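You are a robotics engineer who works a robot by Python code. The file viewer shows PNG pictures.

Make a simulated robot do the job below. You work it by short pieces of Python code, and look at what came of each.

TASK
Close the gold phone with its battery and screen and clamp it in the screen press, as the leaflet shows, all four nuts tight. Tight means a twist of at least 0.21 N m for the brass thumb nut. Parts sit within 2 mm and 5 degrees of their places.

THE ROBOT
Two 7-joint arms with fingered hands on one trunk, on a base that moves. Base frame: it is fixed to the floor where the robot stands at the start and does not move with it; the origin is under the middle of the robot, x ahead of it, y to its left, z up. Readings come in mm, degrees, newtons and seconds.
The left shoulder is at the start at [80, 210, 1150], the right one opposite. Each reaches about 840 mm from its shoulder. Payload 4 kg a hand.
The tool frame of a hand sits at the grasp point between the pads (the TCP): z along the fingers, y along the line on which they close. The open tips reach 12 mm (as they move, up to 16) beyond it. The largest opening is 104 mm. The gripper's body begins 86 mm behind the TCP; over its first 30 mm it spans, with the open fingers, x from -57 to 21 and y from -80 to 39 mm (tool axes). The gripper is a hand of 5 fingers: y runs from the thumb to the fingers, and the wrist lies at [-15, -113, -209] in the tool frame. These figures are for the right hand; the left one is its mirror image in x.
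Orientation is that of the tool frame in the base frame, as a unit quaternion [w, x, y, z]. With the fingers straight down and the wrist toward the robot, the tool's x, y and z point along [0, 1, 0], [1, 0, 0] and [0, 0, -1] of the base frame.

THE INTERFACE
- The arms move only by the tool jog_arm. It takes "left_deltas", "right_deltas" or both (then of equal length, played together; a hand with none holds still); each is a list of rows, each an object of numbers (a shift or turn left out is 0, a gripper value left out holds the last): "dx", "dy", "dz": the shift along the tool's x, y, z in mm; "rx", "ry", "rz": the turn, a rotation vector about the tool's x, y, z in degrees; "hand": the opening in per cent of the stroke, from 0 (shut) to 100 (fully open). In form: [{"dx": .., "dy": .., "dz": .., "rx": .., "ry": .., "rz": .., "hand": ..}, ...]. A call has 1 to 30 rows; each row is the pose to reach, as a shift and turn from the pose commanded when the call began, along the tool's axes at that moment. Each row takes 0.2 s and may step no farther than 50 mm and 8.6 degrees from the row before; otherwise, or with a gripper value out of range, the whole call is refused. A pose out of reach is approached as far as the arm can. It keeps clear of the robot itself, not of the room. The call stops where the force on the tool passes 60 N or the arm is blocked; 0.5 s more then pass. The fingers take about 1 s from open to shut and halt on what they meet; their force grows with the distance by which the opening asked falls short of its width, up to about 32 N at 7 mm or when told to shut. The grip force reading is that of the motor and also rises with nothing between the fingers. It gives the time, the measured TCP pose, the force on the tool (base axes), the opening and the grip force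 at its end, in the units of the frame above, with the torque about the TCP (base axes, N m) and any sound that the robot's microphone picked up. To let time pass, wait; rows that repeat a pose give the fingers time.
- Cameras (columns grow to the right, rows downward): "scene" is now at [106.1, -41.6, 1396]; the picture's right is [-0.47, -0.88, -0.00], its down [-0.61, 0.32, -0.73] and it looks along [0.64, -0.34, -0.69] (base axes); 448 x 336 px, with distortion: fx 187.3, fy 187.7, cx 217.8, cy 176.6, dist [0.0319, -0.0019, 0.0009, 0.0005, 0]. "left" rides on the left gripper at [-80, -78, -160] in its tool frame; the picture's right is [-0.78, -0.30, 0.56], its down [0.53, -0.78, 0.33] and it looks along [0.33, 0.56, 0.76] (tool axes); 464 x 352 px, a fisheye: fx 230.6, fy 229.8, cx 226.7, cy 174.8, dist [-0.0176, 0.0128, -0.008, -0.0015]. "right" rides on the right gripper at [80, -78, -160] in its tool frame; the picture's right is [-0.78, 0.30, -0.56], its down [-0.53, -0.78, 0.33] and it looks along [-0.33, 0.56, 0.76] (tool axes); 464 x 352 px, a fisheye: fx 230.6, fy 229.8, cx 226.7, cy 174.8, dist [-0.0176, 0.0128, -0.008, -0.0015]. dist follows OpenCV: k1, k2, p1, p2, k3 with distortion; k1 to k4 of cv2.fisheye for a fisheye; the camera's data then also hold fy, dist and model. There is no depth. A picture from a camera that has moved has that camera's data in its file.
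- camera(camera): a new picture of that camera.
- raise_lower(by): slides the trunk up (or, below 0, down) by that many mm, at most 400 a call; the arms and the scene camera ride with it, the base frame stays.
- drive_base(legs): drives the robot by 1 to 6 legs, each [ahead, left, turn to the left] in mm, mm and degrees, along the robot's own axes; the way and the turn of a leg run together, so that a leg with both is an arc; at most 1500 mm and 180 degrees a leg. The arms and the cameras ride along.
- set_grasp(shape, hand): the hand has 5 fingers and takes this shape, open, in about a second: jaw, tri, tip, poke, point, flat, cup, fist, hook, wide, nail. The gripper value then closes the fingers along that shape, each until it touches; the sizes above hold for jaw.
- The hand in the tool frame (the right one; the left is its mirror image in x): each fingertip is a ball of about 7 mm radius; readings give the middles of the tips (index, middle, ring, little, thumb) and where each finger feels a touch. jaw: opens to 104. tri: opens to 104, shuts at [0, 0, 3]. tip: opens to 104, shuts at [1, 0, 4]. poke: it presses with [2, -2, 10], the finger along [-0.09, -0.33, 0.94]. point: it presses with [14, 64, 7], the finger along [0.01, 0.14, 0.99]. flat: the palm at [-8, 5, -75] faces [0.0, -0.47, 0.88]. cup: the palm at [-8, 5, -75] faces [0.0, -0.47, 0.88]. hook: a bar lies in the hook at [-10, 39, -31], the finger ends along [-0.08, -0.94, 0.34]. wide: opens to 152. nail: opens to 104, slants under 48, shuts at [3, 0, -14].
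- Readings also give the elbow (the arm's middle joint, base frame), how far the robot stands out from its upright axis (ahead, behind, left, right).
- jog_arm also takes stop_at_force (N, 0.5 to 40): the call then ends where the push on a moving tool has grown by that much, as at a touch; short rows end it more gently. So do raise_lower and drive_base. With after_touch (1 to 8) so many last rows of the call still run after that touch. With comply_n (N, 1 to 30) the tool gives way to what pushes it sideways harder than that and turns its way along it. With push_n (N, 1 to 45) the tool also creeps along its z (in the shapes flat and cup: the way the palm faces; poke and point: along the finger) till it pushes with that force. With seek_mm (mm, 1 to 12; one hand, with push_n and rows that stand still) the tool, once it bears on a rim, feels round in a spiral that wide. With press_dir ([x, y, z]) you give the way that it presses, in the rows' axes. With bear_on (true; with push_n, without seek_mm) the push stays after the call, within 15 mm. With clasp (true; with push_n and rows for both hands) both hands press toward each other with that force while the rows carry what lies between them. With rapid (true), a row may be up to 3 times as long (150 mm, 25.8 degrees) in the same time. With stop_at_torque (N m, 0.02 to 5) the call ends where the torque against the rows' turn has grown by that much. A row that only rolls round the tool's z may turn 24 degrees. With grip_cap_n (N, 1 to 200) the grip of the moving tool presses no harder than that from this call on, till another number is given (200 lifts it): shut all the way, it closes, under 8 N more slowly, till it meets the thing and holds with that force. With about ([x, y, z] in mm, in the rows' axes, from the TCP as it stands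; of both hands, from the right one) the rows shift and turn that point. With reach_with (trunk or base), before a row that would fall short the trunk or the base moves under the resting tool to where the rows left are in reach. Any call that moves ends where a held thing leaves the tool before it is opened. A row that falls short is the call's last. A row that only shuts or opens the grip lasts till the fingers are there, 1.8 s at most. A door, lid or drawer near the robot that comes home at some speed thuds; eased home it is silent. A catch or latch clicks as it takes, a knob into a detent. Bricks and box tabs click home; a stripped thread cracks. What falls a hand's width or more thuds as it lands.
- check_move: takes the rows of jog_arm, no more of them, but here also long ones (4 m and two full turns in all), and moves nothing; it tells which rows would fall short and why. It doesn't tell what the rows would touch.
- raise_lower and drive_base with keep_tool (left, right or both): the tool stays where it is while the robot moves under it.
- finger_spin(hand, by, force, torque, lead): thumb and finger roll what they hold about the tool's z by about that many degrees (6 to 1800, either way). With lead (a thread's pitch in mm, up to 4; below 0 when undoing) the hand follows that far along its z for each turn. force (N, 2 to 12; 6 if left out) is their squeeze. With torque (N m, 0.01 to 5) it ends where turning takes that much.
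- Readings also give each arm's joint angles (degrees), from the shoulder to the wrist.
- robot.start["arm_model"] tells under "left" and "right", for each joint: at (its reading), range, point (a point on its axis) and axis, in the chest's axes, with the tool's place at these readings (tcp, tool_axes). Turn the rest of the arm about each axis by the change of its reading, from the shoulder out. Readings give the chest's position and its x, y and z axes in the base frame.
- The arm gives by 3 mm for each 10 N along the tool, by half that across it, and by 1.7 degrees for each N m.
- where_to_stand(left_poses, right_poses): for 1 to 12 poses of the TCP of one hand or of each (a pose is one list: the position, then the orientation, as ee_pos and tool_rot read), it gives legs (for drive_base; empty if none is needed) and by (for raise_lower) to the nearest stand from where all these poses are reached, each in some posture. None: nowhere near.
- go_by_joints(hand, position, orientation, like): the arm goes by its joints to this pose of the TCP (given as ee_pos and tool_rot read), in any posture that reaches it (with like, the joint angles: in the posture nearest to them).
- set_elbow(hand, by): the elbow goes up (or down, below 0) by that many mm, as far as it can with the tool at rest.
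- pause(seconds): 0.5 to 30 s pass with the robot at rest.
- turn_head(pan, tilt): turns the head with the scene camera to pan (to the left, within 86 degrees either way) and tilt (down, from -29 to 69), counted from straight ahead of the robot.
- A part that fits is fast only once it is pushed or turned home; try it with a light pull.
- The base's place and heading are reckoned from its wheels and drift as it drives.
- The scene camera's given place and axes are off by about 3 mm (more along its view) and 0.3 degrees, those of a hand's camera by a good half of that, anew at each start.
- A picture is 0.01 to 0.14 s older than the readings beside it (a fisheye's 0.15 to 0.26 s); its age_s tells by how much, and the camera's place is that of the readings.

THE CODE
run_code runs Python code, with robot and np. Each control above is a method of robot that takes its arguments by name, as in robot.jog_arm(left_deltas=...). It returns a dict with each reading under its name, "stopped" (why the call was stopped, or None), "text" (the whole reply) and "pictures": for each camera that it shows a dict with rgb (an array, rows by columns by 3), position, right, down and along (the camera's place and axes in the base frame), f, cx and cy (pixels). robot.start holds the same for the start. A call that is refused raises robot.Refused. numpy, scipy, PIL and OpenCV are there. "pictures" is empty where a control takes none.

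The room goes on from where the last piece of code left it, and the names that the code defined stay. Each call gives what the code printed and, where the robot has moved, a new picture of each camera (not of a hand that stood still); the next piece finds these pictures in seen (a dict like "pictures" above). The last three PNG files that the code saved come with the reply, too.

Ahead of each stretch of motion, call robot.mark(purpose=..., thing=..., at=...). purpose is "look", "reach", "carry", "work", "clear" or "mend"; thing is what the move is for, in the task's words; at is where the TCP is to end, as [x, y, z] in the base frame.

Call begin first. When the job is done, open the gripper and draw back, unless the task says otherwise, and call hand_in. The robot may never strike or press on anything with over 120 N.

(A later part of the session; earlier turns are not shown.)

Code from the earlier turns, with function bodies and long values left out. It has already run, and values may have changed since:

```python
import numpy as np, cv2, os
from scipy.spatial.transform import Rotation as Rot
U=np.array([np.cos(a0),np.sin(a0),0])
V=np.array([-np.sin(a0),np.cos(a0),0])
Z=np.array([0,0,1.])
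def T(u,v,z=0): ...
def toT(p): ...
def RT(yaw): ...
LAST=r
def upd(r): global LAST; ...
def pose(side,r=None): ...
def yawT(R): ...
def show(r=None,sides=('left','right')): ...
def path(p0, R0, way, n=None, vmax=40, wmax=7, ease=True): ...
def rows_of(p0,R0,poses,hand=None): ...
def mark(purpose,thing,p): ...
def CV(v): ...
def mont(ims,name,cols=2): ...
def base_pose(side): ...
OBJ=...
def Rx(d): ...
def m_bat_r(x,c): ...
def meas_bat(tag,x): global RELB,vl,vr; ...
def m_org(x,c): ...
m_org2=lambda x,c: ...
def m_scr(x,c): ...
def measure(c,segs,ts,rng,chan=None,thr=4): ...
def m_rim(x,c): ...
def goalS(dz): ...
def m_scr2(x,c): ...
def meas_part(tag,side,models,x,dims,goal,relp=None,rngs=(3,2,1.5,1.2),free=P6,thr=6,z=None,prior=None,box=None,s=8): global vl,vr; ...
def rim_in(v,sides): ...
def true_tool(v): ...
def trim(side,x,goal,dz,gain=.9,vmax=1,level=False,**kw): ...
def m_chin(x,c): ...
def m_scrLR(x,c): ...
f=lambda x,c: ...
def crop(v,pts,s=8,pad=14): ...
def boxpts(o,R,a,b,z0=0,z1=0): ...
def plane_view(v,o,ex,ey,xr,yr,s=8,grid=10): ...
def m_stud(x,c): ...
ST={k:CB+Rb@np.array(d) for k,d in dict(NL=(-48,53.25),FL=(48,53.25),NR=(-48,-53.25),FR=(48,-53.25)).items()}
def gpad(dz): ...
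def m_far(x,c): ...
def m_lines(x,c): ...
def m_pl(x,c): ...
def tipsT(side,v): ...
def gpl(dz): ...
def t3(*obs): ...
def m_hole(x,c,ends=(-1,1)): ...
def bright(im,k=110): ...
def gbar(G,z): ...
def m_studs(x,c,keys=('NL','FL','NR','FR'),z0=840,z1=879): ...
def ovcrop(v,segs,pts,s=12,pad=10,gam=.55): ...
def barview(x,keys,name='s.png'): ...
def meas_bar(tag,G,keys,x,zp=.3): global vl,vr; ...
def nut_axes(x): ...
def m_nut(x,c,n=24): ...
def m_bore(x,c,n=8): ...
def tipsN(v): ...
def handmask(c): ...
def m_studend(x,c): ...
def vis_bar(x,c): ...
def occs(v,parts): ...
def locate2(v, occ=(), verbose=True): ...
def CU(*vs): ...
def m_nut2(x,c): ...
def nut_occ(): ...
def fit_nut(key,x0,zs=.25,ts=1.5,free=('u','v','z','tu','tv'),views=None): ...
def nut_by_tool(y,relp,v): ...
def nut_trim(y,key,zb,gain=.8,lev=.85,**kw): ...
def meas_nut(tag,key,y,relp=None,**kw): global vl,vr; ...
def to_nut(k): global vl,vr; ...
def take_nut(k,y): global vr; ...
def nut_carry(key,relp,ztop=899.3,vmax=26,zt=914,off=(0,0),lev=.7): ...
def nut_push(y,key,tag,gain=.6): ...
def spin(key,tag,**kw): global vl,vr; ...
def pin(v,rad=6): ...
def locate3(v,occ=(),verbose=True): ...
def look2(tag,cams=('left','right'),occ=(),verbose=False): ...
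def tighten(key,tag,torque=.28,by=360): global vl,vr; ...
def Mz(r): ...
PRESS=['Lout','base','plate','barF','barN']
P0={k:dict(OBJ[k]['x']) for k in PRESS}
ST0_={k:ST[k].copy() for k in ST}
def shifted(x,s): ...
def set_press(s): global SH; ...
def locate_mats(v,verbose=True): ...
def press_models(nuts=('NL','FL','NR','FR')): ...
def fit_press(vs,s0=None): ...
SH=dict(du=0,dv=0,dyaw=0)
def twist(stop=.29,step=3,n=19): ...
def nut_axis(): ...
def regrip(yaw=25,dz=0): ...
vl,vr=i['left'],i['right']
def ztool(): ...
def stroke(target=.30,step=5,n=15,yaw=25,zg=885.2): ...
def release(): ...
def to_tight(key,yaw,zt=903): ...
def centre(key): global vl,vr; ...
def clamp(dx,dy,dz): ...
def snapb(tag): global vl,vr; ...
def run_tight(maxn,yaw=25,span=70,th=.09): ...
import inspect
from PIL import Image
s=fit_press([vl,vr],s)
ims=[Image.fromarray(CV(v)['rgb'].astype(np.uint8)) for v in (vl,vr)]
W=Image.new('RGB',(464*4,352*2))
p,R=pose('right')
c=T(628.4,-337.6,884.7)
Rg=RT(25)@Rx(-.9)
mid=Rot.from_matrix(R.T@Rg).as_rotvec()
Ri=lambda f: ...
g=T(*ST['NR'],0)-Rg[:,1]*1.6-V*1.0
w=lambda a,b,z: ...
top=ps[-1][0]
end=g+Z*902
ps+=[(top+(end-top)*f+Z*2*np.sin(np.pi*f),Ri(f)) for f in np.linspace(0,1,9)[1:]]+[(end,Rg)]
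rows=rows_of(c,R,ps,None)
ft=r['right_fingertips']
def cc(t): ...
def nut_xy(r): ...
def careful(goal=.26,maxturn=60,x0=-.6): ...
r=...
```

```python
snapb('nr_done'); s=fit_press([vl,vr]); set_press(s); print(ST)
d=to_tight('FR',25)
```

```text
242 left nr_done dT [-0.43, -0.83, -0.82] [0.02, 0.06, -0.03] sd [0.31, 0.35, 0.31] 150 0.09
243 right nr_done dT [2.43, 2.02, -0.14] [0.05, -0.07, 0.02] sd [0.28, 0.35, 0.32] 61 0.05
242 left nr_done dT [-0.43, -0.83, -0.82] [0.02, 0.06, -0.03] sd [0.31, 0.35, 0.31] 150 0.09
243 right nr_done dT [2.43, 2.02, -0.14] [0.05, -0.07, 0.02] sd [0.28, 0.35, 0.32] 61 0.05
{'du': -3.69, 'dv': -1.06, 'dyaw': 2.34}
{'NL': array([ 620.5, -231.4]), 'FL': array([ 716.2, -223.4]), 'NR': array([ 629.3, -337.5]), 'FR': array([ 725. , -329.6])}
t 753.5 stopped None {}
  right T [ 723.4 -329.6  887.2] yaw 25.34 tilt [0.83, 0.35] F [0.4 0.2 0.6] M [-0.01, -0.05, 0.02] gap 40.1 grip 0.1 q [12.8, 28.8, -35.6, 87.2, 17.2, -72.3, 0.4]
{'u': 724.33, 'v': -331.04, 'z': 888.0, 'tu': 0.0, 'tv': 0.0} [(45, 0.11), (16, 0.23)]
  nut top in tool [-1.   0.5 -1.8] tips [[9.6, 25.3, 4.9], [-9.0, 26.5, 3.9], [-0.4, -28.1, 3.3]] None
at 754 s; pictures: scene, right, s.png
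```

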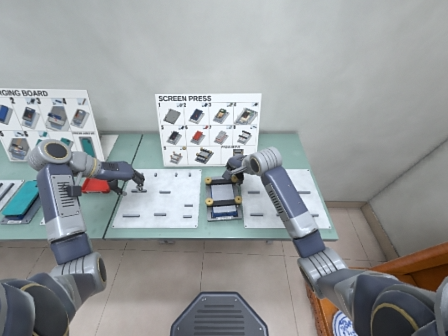

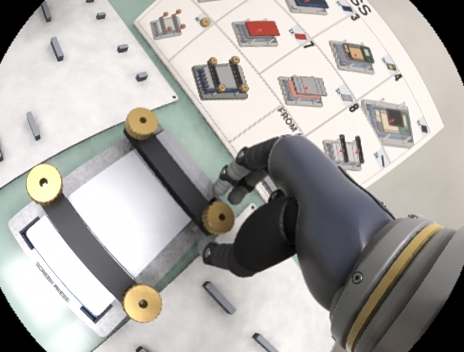

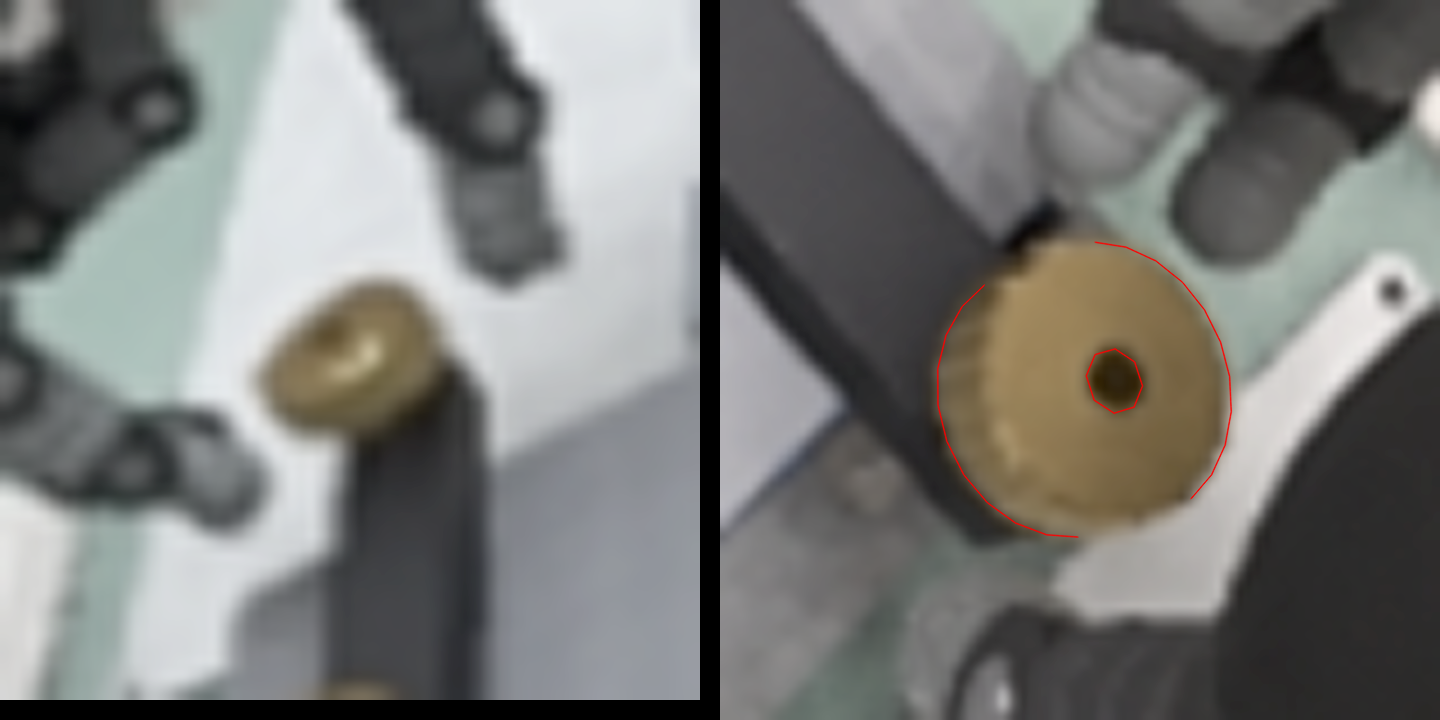

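```python
mark('work','brass thumb nut',pose('right')[0])
r=clamp(-.3,-1.2,1.2)
if np.linalg.norm(r['right_force'])<6:
    r=careful()
    r=release(); show(r,('right',))
```

```text
t 755.6 stopped None {}
  right T [ 722.7 -329.5  885. ] yaw 25.34 tilt [0.88, 0.45] F [ 1.6 -0.  -0.1] M [0.02, -0.02, 0.08] gap 18.8 grip 26.6 q [13.0, 28.5, -35.6, 87.4, 17.1, -72.2, 0.2]
   [[9.0, 16.5, 4.9], [-10.3, 16.8, 3.5], [0.5, -16.8, 1.9]] [[7.1, 12.3, 4.2], [-7.9, 13.3, 4.6], None, None, [0.0, -12.0, 1.8]]
   nut [-1.   1.4] Mz 0.08 turned 0 corr -0.2
t 757.3 stopped stopped in row 5 (right hand): the torque grew by the amount asked; the commanded pose is now the measured one {}
  right T [ 722.6 -327.   884.8] yaw 13.37 tilt [0.79, 0.57] F [ 0.7  2.4 -0.4] M [0.01, -0.05, 0.26] gap 16.5 grip 30.1 q [9.1, 27.3, -35.0, 88.7, 6.8, -73.8, 15.3]
   [[9.1, 14.6, 4.0], [-10.8, 17.6, 3.9], [-4.2, -16.0, 2.3]] [[5.7, 11.5, 3.8], [-11.1, 13.6, 4.3], None, None, [-3.3, -11.5, 1.6]]
   end: nut [-3.4  1.8] Mz 0.26 turned 12.0
t 758.9 stopped None {}
  right T [ 722.1 -328.4  884.7] yaw 13.05 tilt [0.83, 0.41] F [-0.  -0.4 -0.1] M [-0.01, 0.02, 0.01] gap 34.1 grip 0.0 q [9.0, 27.4, -35.0, 88.6, 6.5, -74.1, 15.7]
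at 759 s; pictures: scene, right
```

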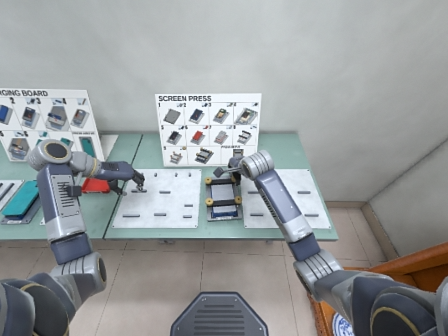

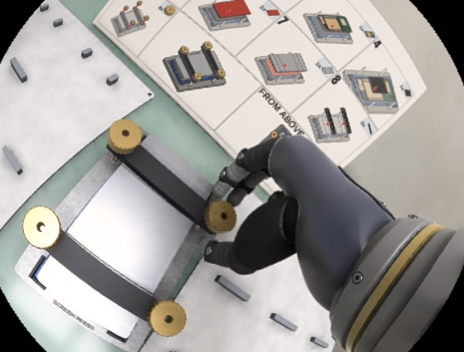

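```python
snapb('fr_done'); s=fit_press([vl,vr]); set_press(s)
print(PRESS); print(P0); print(ST0_, ST)
ims=[Image.fromarray(CV(v)['rgb'].astype(np.uint8)) for v in (vl,vr)]
W=Image.new('RGB',(464*4,352*2))
for i,im in enumerate(ims): W.paste(im.resize((928,704),Image.LANCZOS),(928*i,0))
W.save('now.png')
```

```text
246 left fr_done dT [-0.37, -0.85, -0.84] [0.02, 0.07, -0.01] sd [0.32, 0.42, 0.36] 135 0.08
247 right fr_done dT [1.78, 1.08, -1.16] [0.19, -0.08, -0.09] sd [0.55, 0.57, 0.55] 28 0.05
246 left fr_done dT [-0.37, -0.85, -0.84] [0.02, 0.07, -0.01] sd [0.32, 0.42, 0.36] 135 0.08
247 right fr_done dT [1.78, 1.08, -1.16] [0.19, -0.08, -0.09] sd [0.55, 0.57, 0.55] 28 0.06
{'du': -3.84, 'dv': -0.66, 'dyaw': 2.19}
['Lout', 'base', 'plate', 'barF', 'barN']
{'Lout': {'u': 676.4792474269965, 'v': -279.38924131024464, 'z': 835.0448805248386, 'yaw': 2.3792166284824927, 'a': 86.91338083317027, 'b': 46.07319081271811, 't': 3.617490909611225, 'h': 4.605829525631651}, 'base': {'u': 676.485375554594, 'v': -279.41350299954615, 'z': 834.3482438594968, 'yaw': 2.4178088226216987, 'a': 97.95753400788867, 'b': 65.22432672711017}, 'plate': {'u': 677.096320466017, 'v': -279.0270403758677, 'z': 863.3111150042627, 'yaw': 2.4222343396389308, 'a': 82.15641722162397, 'b': 41.24438620923427, 'h': 8.215956056425933, 'r': 6, 'g1': 58.96335851825316, 'g2': 36.90583600591467, 'tu': -0.3196358383372947, 'tv': -0.10341246594619245}, 'barF': {'u': 723.5403131937318, 'v': -277.7542891198698, 'z': 874.3938852229023, 'yaw': 92.13264950431937, 'a': 62.6, 'b': 10.007388955344938, 'h': 9.954971845060808, 'hh': 53, 'hr': 3.7, 'r': 3, 'tu': 0, 'tv': 0}, 'barN': {'u': 628.403791637947, 'v': -281.16406286279846, 'z': 874.7299548658898, 'yaw': 92.07660054499213, 'a': 62.6, 'b': 9.944548176960842, 'h': 12.092416748572631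, 'hh': 53, 'hr': 3.7, 'r': 3, 'tu': 0, 'tv': 0}}
{'NL': array([ 626.3, -228.2]), 'FL': array([ 722.2, -224.2]), 'NR': array([ 630.7, -334.6]), 'FR': array([ 726.6, -330.6])} {'NL': array([ 620.5, -230.8]), 'FL': array([ 716.2, -223.1]), 'NR': array([ 629., -337.]), 'FR': array([ 724.7, -329.3])}
at 759 s; pictures: now.png
```

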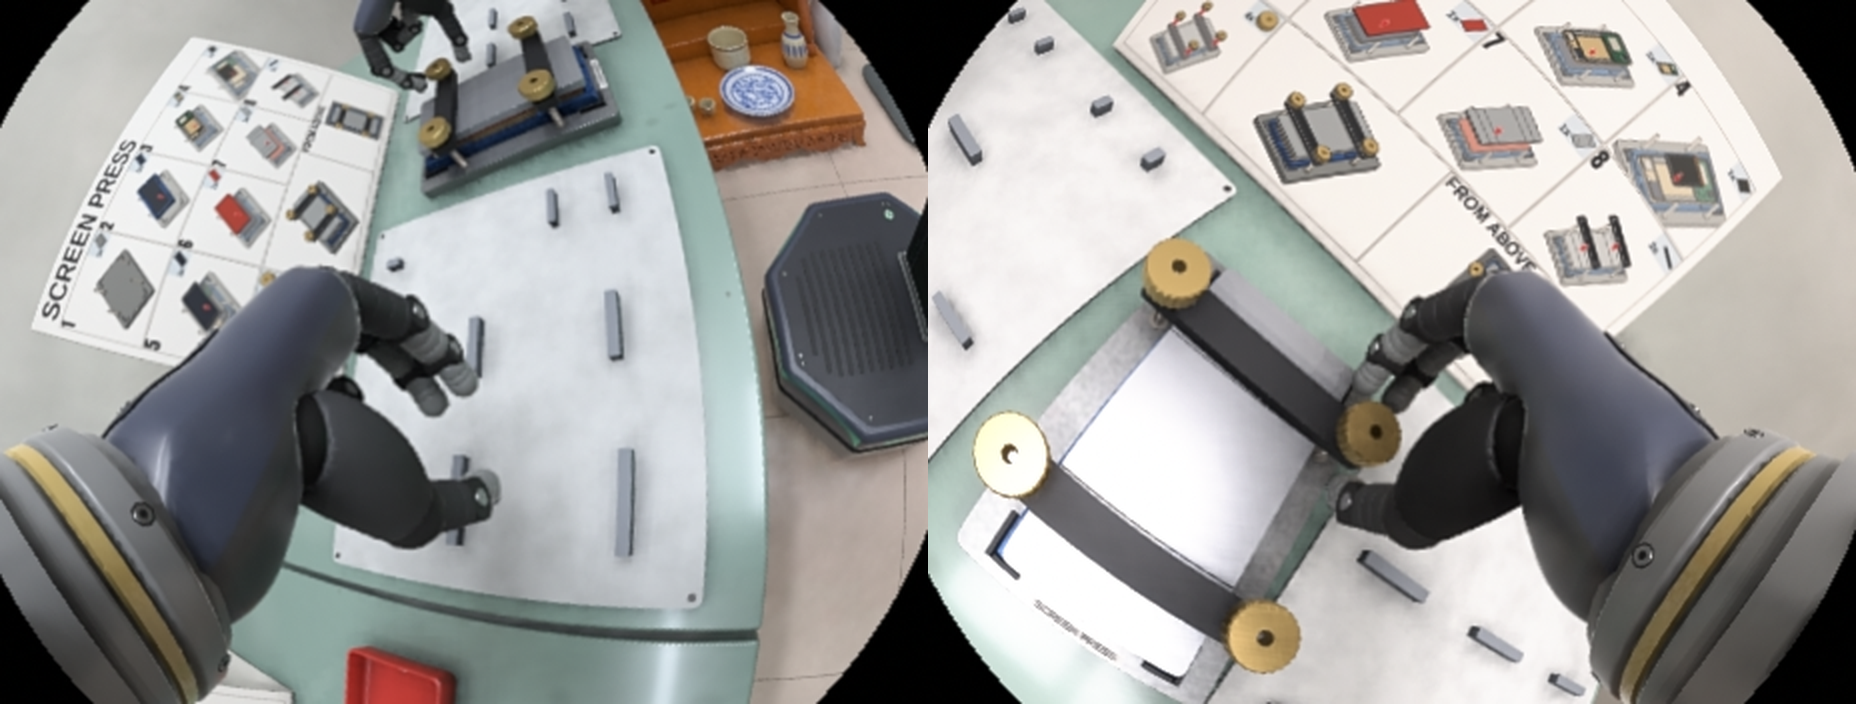

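```python
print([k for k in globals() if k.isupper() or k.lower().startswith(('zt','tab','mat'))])
print({k:{a:round(float(b),1) for a,b in v['x'].items()} for k,v in OBJ.items() if k in ('base','Lout','mould','plate') or 'mat' in k.lower()})
print(list(OBJ))
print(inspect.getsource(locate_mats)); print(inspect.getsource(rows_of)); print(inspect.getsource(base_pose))
sc=robot.camera(camera='scene')['pictures']['scene']
Image.fromarray(sc['rgb']).crop((150,140,300,260)).resize((1200,960),Image.LANCZOS).save('sc.png')
```

```text
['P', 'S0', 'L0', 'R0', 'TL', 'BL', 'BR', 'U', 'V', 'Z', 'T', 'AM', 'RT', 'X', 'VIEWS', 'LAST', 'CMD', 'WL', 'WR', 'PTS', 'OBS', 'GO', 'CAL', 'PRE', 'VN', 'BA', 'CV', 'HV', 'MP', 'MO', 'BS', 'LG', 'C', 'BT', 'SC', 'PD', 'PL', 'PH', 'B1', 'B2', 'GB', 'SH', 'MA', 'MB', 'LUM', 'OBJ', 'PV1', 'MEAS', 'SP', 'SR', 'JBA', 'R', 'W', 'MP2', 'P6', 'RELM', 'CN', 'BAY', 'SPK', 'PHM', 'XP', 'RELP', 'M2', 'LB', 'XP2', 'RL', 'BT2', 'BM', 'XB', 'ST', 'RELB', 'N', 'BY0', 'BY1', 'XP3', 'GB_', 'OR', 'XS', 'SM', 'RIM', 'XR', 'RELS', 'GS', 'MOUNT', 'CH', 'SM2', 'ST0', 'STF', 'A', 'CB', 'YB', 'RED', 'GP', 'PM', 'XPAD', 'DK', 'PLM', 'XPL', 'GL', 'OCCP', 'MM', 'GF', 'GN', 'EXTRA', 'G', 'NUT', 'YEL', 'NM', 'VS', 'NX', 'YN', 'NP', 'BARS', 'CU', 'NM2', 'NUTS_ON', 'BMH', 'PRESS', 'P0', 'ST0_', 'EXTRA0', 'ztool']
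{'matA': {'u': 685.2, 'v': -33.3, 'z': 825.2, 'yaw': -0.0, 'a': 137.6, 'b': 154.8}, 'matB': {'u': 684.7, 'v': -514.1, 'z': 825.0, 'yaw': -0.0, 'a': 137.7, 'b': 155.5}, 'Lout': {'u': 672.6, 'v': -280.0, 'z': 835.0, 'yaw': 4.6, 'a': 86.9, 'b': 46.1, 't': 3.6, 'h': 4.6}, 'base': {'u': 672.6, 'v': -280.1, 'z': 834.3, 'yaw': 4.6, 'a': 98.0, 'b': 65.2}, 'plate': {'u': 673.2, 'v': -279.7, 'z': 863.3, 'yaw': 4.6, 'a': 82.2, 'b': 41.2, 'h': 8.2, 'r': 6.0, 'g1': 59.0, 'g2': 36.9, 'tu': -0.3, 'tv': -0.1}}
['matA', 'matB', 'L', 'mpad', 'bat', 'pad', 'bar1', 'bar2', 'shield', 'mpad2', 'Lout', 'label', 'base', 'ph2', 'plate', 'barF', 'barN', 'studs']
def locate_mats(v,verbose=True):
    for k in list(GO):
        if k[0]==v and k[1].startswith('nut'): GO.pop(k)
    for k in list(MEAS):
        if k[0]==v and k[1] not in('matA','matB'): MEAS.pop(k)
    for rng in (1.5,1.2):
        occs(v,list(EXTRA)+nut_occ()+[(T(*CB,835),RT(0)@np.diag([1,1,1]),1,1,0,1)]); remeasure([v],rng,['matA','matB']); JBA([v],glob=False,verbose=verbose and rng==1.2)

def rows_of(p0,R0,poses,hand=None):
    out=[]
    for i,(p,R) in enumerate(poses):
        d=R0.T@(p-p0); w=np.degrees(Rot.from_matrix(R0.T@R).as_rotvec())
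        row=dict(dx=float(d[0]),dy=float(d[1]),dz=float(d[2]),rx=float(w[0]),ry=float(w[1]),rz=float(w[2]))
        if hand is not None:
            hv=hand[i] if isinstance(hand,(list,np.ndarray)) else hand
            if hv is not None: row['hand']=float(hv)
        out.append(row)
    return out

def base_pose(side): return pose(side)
at 759 s; pictures: sc.png
```

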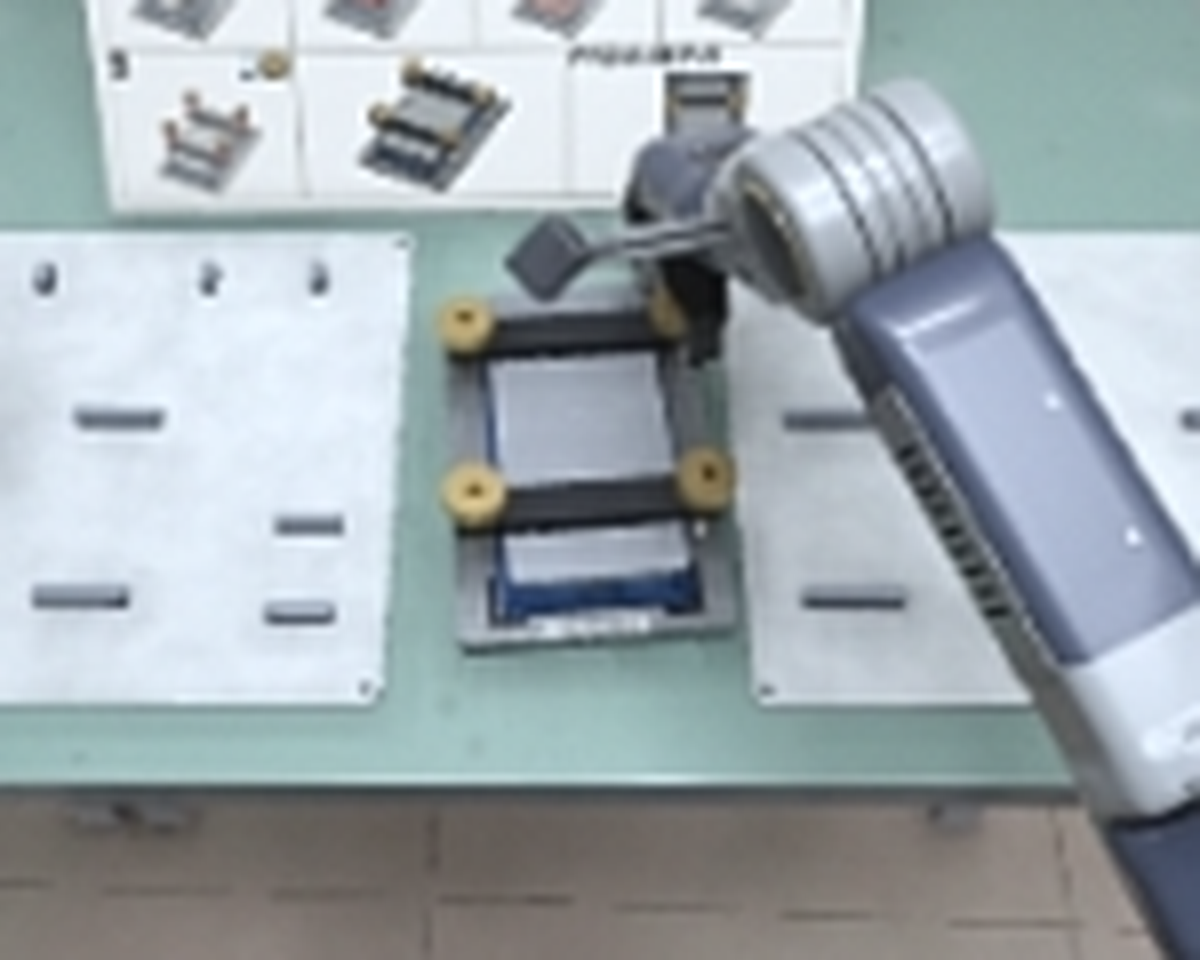

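```python
p,R=pose('right'); Rp=RT(4)
mid=Rot.from_matrix(R.T@Rp).as_rotvec(); Ri=lambda f:R@Rot.from_rotvec(mid*f).as_matrix()
tipc=np.array([571.0,-239.2]); dirn=np.array([np.cos(np.radians(4)),np.sin(np.radians(4))])
q=tipc-dirn*(66+7)
way=[(p+Z*22,R),(p+Z*36-U*22+V*8,Ri(.15)),(T(q[0]+45,q[1]-12,920),Ri(.9)),(T(q[0]+10,q[1],898),Rp),(T(q[0],q[1],868),Rp),(T(*q,842),Rp)]
ps=path(p,R,way,None,26,7,True); ps+=[(T(*q,838.5),Rp),(T(*q,837.5),Rp)]
hs=[None if toT(a)[2]<912 and i<5 else 100 for i,(a,b) in enumerate(ps)]
for a,h in zip(ps,hs): print(np.round(toT(a[0]),1),h)
rows=rows_of(p,R,ps,hs)
print(robot.check_move(right_deltas=rows)['text'][-400:])
```

```text
[ 722.1 -328.4  893.2] None
[ 717.3 -326.7  909.7] None
[ 697.3 -319.3  920.7] 100
[ 674.9 -310.1  920.6] 100
[ 652.4 -300.9  920.5] 100
[ 629.9 -291.7  920.4] 100
[ 607.4 -282.5  920.3] 100
[ 584.9 -273.3  920.2] 100
[ 562.4 -264.2  920.1] 100
[ 540.3 -255.3  918.2] 100
[ 520.6 -248.5  905.8] 100
[ 505.3 -244.3  889.4] 100
[ 498.2 -244.3  866.3] 100
[ 498.2 -244.3  849.3] 100
[ 498.2 -244.3  842. ] 100
[ 498.2 -244.3  838.5] 100
[ 498.2 -244.3  837.5] 100
every row is in reach
right fingertips at the last pose, as now bent (base frame): [[476.0, -319.0, 834.0], [475.0, -336.0, 834.0], [442.0, -349.0, 895.0], [439.0, -360.0, 901.0], [425.0, -322.0, 835.0]]
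at 759 s; pictures: scene
```

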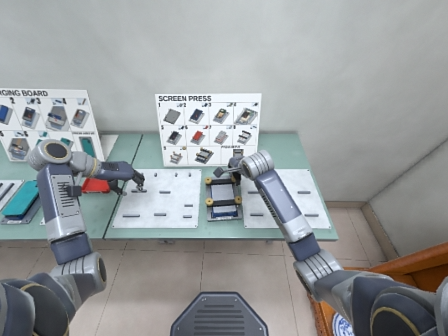

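```python
mark('mend','screen press',T(*q,837.5))
r=upd(robot.jog_arm(right_deltas=rows)); show(r,('right',)); print(r['right_fingertips'],r.get('right_touch'))
if r['stopped'] is None and np.linalg.norm(r['right_force'])<2.5:
    z=toT(pose('right')[0])[2]; dz=float(np.clip(z-837,-1.5,1.5))
    r=upd(robot.jog_arm(right_deltas=[dict(dy=1.8*(k+1),dz=dz) for k in range(8)],stop_at_force=3)); show(r,('right',)); print(r['right_fingertips'],r.get('right_touch'))
snapb('push0'); s=fit_press([vl,vr])
mont([ovcrop(vl,[],[T(571,-239,835)],9,pad=50,gam=.8),ovcrop(vr,[],[T(571,-239,835)],6,pad=75,gam=.8)],'s.png')
```

```text
t 762.8 stopped None {}
  right T [ 499.  -244.2  837.6] yaw 4.06 tilt [0.09, -0.07] F [-0.3 -0.2  0.3] M [-0.01, 0.0, 0.01] gap 101.5 grip 0.1 q [-8.5, -4.1, -47.0, 109.0, -31.2, -81.6, 48.7]
[[8.7, 58.2, 3.2], [-9.3, 59.1, 3.8], [-25.2, -7.2, -55.0], [-35.7, -7.8, -61.7], [0.4, -59.3, 2.3]] None
t 764.6 stopped stopped in row 7 (right hand): the force on the tool changed by as much as was asked; the commanded pose now lies on the row's line, as far along as the tool got {}
  right T [ 506.6 -243.2  837.5] yaw 4.06 tilt [0.09, -0.07] F [-1.9 -0.2  0.5] M [-0.01, 0.0, -0.03] gap 100.4 grip 0.0 q [-8.2, -2.7, -46.7, 108.0, -30.1, -81.5, 48.5]
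[[8.7, 58.2, 3.2], [-8.9, 58.4, 3.7], [-25.2, -7.2, -55.0], [-35.7, -7.8, -61.7], [0.0, -60.1, 1.9]] [None, [-8.8, 65.1, 2.7], None, None, None]
248 left push0 dT [-0.22, -1.08, -1.0] [0.07, 0.06, -0.0] sd [0.32, 0.35, 0.31] 149 0.08
249 right push0 dT [2.41, 2.43, 0.43] [-0.01, -0.01, 0.08] sd [0.41, 0.32, 0.74] 53 0.06
248 left push0 dT [-0.22, -1.08, -1.0] [0.07, 0.06, -0.0] sd [0.32, 0.35, 0.31] 149 0.08
249 right push0 dT [2.42, 2.43, 0.41] [-0.01, -0.0, 0.08] sd [0.41, 0.32, 0.74] 54 0.06
{'du': -3.82, 'dv': -0.89, 'dyaw': 2.2}
at 765 s; pictures: scene, right, s.png
```

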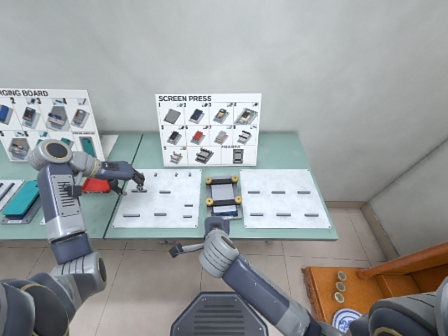

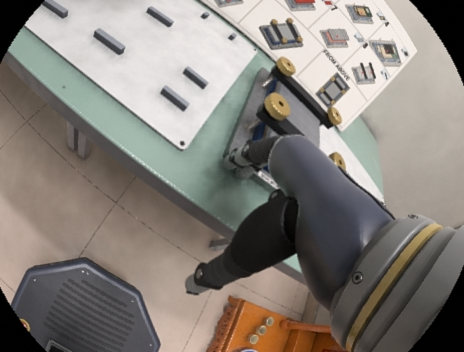

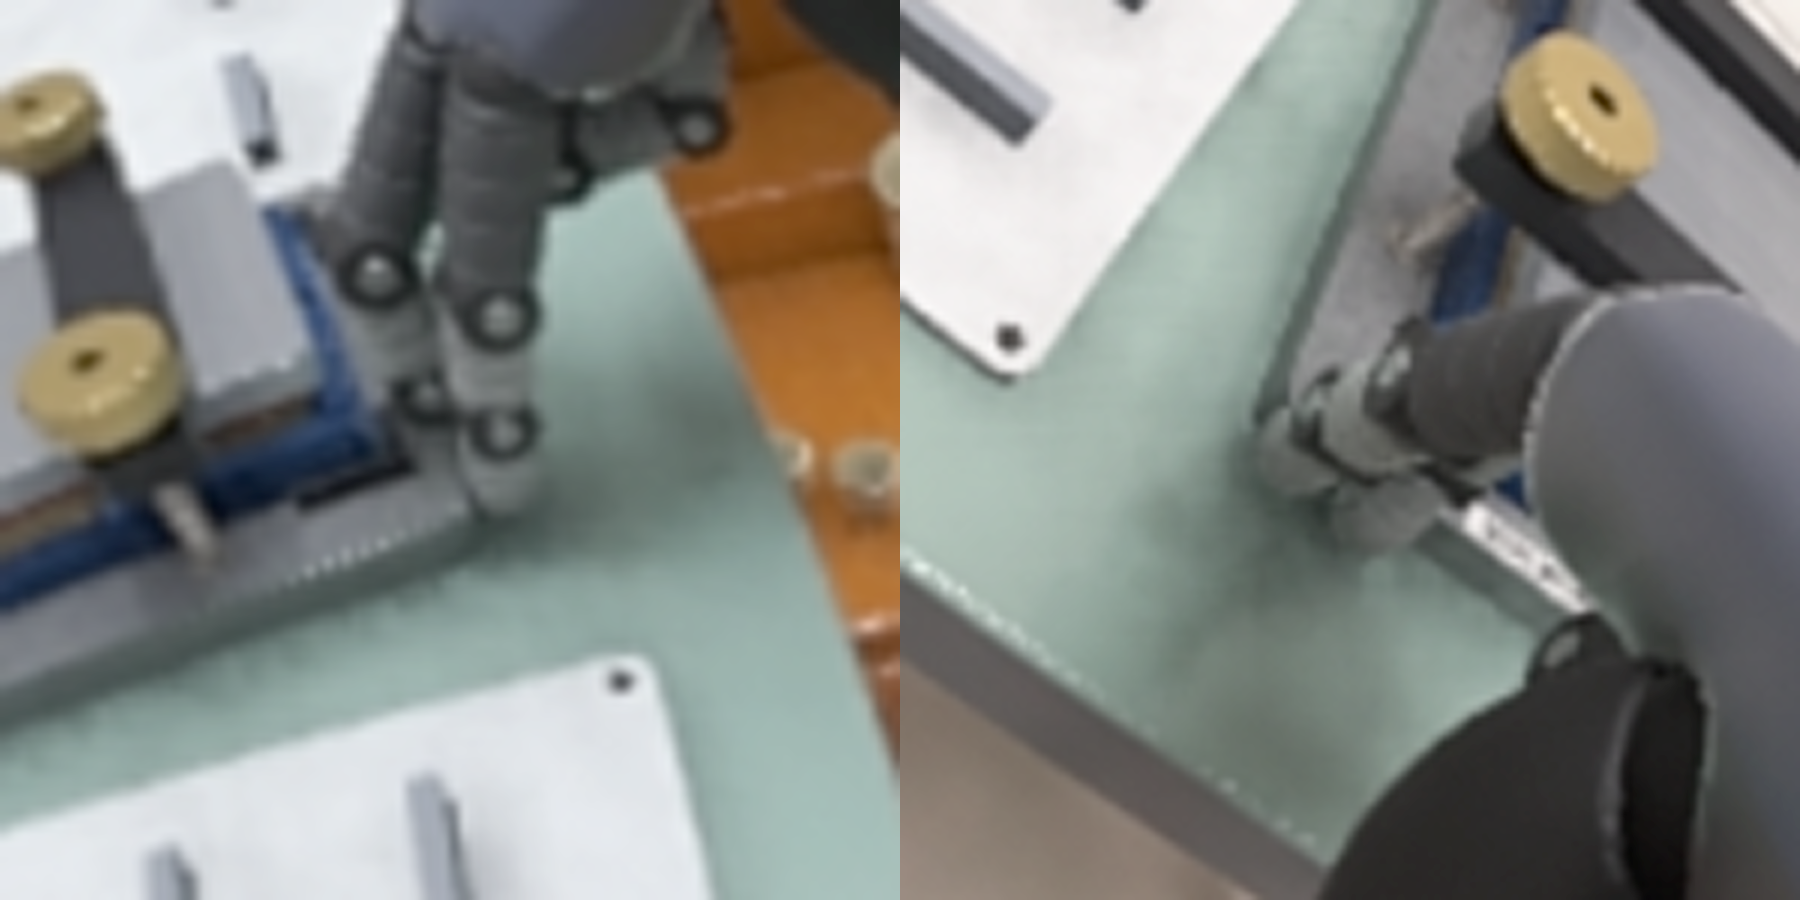

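```python
p,R=pose('right'); mark('mend','screen press',p+R@np.array([3,10,0]))
r=upd(robot.jog_arm(right_deltas=[dict(dy=10*f,dx=3*f) for f in (.2,.4,.58,.74,.88,1,1)])); show(r,('right',)); print(r['right_fingertips'],r.get('right_touch'))
snapb('push1'); s=fit_press([vl,vr]); s=fit_press([vl,vr],s)
```

```text
t 766.5 stopped None {}
  right T [ 510.7 -239.9  838.8] yaw 3.57 tilt [0.09, -0.07] F [-13.4  -4.7   3.7] M [-0.08, -0.19, -0.3] gap 99.5 grip 0.0 q [-8.5, -0.4, -47.0, 106.8, -28.9, -82.6, 49.6]
[[9.1, 53.0, 4.0], [-9.5, 53.8, 4.6], [-25.2, -7.2, -55.0], [-35.7, -7.8, -61.7], [0.0, -60.1, 1.9]] [[6.2, 60.0, 4.2], [-8.7, 60.4, 3.5], None, None, None]
250 left push1 dT [0.77, -1.23, 0.53] [0.03, 0.02, 0.04] sd [0.38, 0.37, 0.32] 95 0.07
251 right push1 dT [2.74, 1.75, -0.11] [0.12, 0.05, 0.1] sd [0.41, 0.32, 0.74] 52 0.05
250 left push1 dT [0.77, -1.23, 0.53] [0.03, 0.02, 0.04] sd [0.38, 0.37, 0.32] 95 0.07
251 right push1 dT [2.73, 1.74, -0.09] [0.12, 0.04, 0.1] sd [0.41, 0.32, 0.74] 51 0.05
{'du': -3.75, 'dv': -0.98, 'dyaw': 2.18}
250 left push1 dT [0.77, -1.23, 0.53] [0.03, 0.02, 0.04] sd [0.38, 0.37, 0.32] 95 0.07
251 right push1 dT [2.72, 1.74, -0.09] [0.12, 0.04, 0.1] sd [0.41, 0.32, 0.74] 51 0.05
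{'du': -3.75, 'dv': -0.98, 'dyaw': 2.18}
at 767 s; pictures: scene, right
```

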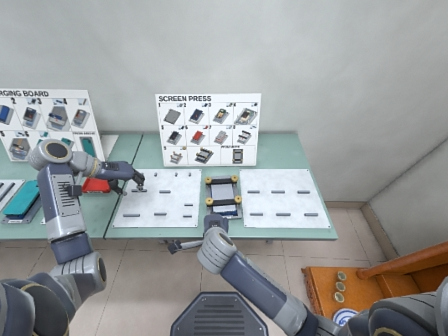

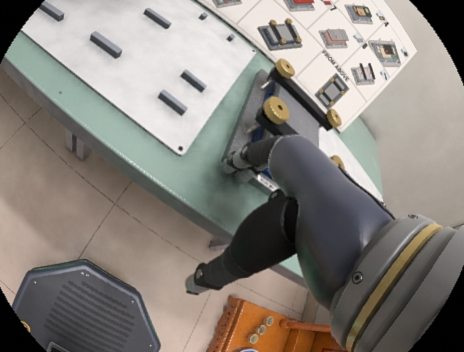

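```python
p,R=pose('right'); mark('mend','screen press',p+R@np.array([2,6,0]))
r=upd(robot.jog_arm(right_deltas=[dict(dy=6*f,dx=2*f,dz=.6*f) for f in (.22,.44,.66,.85,1,1)])); show(r,('right',)); print(r['right_fingertips'],r.get('right_touch'))
snapb('push2'); s=fit_press([vl,vr]); s=fit_press([vl,vr],s)
mont([ovcrop(vl,[],[T(571,-239,835)],9,pad=50,gam=.8),ovcrop(vr,[],[T(571,-239,835)],6,pad=75,gam=.8)],'s.png')
```

```text
t 768.2 stopped None {}
  right T [ 512.1 -236.7  837.5] yaw 3.81 tilt [0.02, -0.16] F [-23.5  -3.2   6.1] M [-0.1, -0.23, -0.21] gap 104.2 grip 0.1 q [-8.6, 0.5, -47.1, 106.1, -28.2, -82.7, 49.8]
[[9.6, 59.1, 2.6], [-5.6, 58.7, 4.3], [-25.2, -7.2, -55.0], [-35.7, -7.8, -61.7], [0.0, -60.1, 1.9]] [[5.2, 66.6, 7.1], [-7.3, 66.4, 3.9], None, None, None]
252 left push2 dT [-0.28, -0.61, -0.17] [0.07, 0.02, 0.09] sd [0.38, 0.35, 0.31] 94 0.07
253 right push2 dT [2.94, 0.03, -0.21] [0.05, 0.08, -0.17] sd [0.4, 0.32, 0.74] 56 0.06
252 left push2 dT [-0.27, -0.61, -0.17] [0.07, 0.02, 0.09] sd [0.38, 0.35, 0.31] 94 0.07
253 right push2 dT [2.94, 0.03, -0.21] [0.05, 0.08, -0.17] sd [0.4, 0.32, 0.74] 56 0.06
{'du': 0.14, 'dv': -0.39, 'dyaw': 0.18}
252 left push2 dT [-0.27, -0.61, -0.17] [0.07, 0.02, 0.09] sd [0.38, 0.35, 0.31] 94 0.07
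253 right push2 dT [2.94, 0.03, -0.21] [0.05, 0.08, -0.17] sd [0.4, 0.32, 0.74] 56 0.06
{'du': 0.14, 'dv': -0.39, 'dyaw': 0.18}
at 768 s; pictures: scene, right, s.png
```

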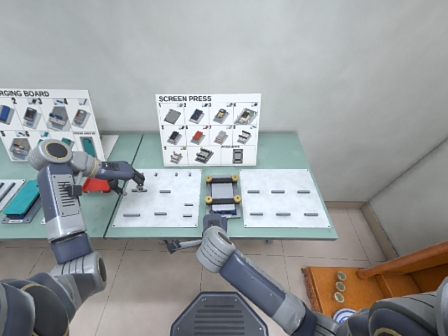

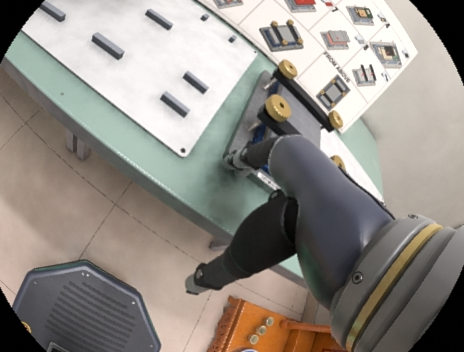

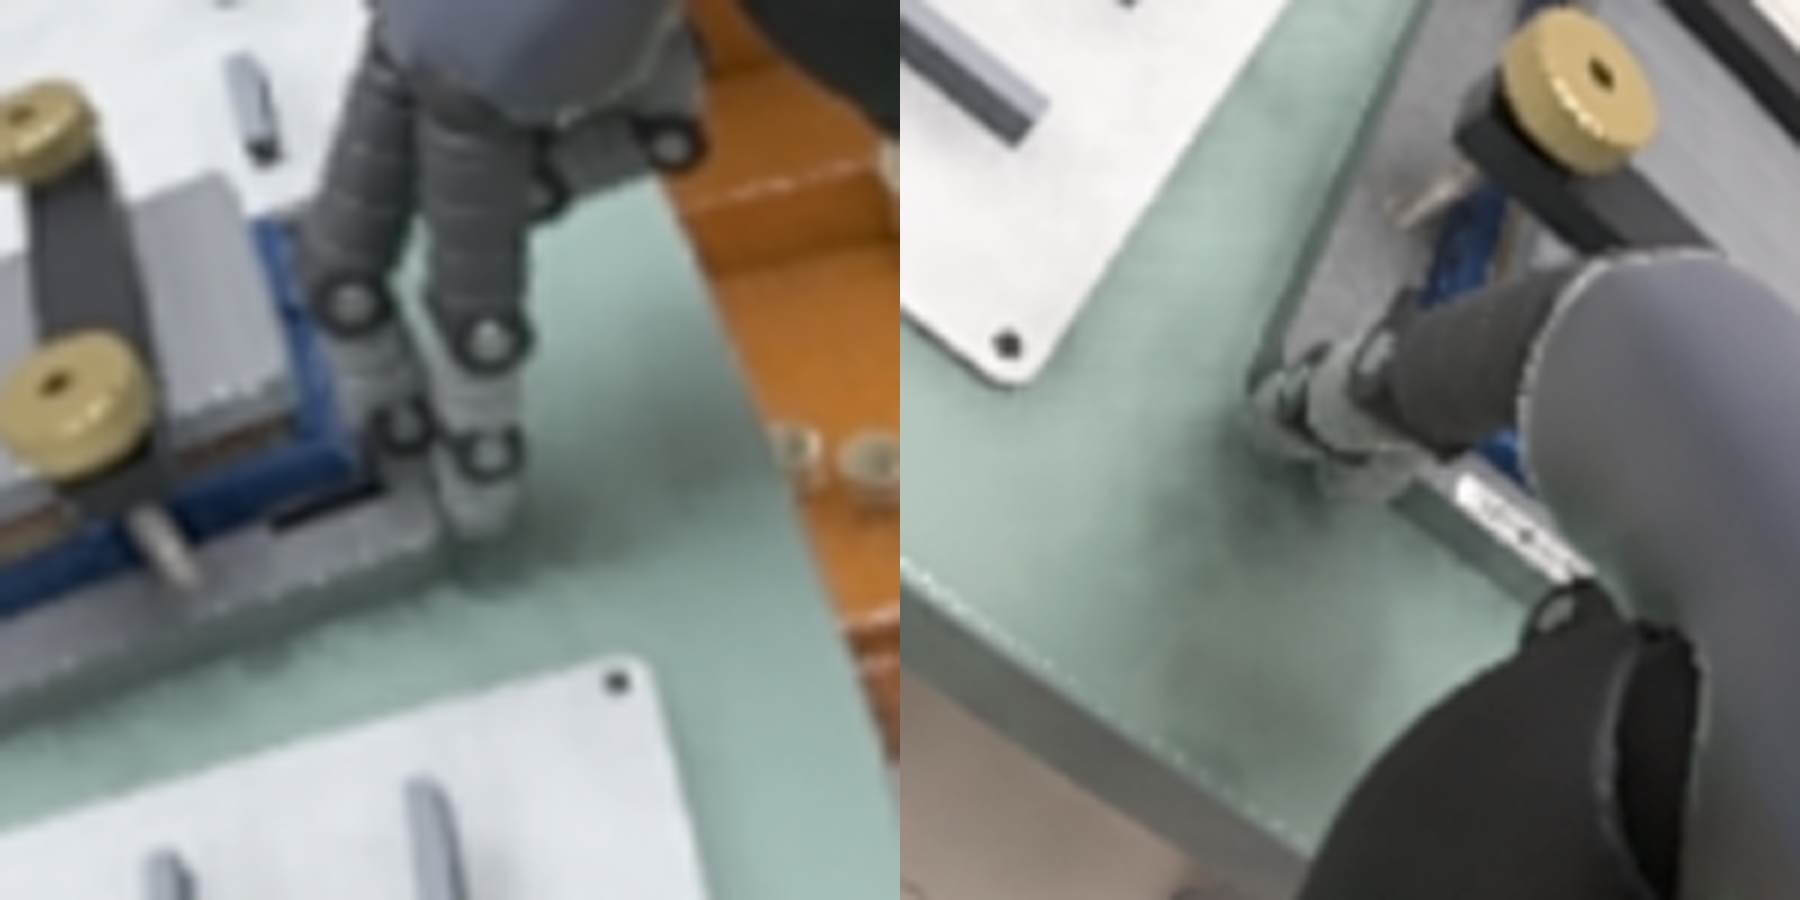

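```python
set_press(s)
p,R=pose('right'); c=p+U*10.5      # commanded pose lies ahead by the arm's give
Rf=RT(-14); mid=Rot.from_matrix(R.T@Rf).as_rotvec(); Ri=lambda f:R@Rot.from_rotvec(mid*f).as_matrix()
end=T(492,-335,955)
ps=[(c-U*6-V*1.5,R),(c-U*16-V*3,R),(c-U*28-V*4+Z*4,R)]
ps+=path(ps[-1][0],R,[(c-U*36-V*8+Z*30,Ri(.1)),(end,Rf)],None,28,7,True)
rows=rows_of(c,R,ps,None)
mark('clear','screen press',end)
r=upd(robot.jog_arm(right_deltas=rows)); show(r)
snapb('final'); s=fit_press([vl,vr]); set_press(s)
ims=[Image.fromarray(CV(v)['rgb'].astype(np.uint8)) for v in (vl,vr)]
W=Image.new('RGB',(464*4,352*2))
for i,im in enumerate(ims): W.paste(im.resize((928,704),Image.LANCZOS),(928*i,0))
W.save('now.png')
def segs_all(c):
    out=[]
    for m,ch in press_models(): out+=list(m(SH,c))
    return out
pts=[T(*ST[k],z) for k in ST for z in (835,888)]+[T(578,-220,825),T(578,-350,825),T(775,-210,825),T(775,-340,825)]
mont([ovcrop(vl,[],pts,8,pad=8,gam=.8),ovcrop(vr,[],pts,8,pad=8,gam=.8)],'s.png')
mont([ovcrop(vl,segs_all(CV(vl)),pts,8,pad=8,gam=.8),ovcrop(vr,segs_all(CV(vr)),pts,8,pad=8,gam=.8)],'s2.png')
```

```text
t 770.9 stopped None {}
  left T [639.8  36.4 925.1] yaw -63.80 tilt [0.04, -0.11] F [ 0.3  0.1 -0.2] M [0.03, 0.02, 0.0] gap 32.2 grip 0.1 q [42.9, 34.4, -18.6, 84.1, 51.1, -108.6, -70.4]
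  right T [ 490.2 -336.   955. ] yaw -13.92 tilt [0.09, 0.24] F [ 0.6 -0.6  0. ] M [-0.01, 0.02, 0.01] gap 101.3 grip 0.1 q [-7.3, 3.3, -44.7, 131.1, -33.9, -112.5, 47.4]
254 left final dT [0.45, -0.8, -0.37] [-0.02, 0.07, 0.01] sd [0.31, 0.34, 0.3] 150 0.09
255 right final dT [0.75, 2.23, -0.52] [0.15, 0.02, 0.01] sd [0.39, 0.51, 0.57] 45 0.05
254 left final dT [0.45, -0.8, -0.37] [-0.02, 0.07, 0.01] sd [0.31, 0.34, 0.3] 150 0.08
255 right final dT [0.74, 2.23, -0.52] [0.15, 0.02, 0.01] sd [0.39, 0.51, 0.57] 45 0.05
{'du': 0.43, 'dv': -0.43, 'dyaw': -0.15}
at 771 s; pictures: scene, right, now.png, s.png, s2.png
```

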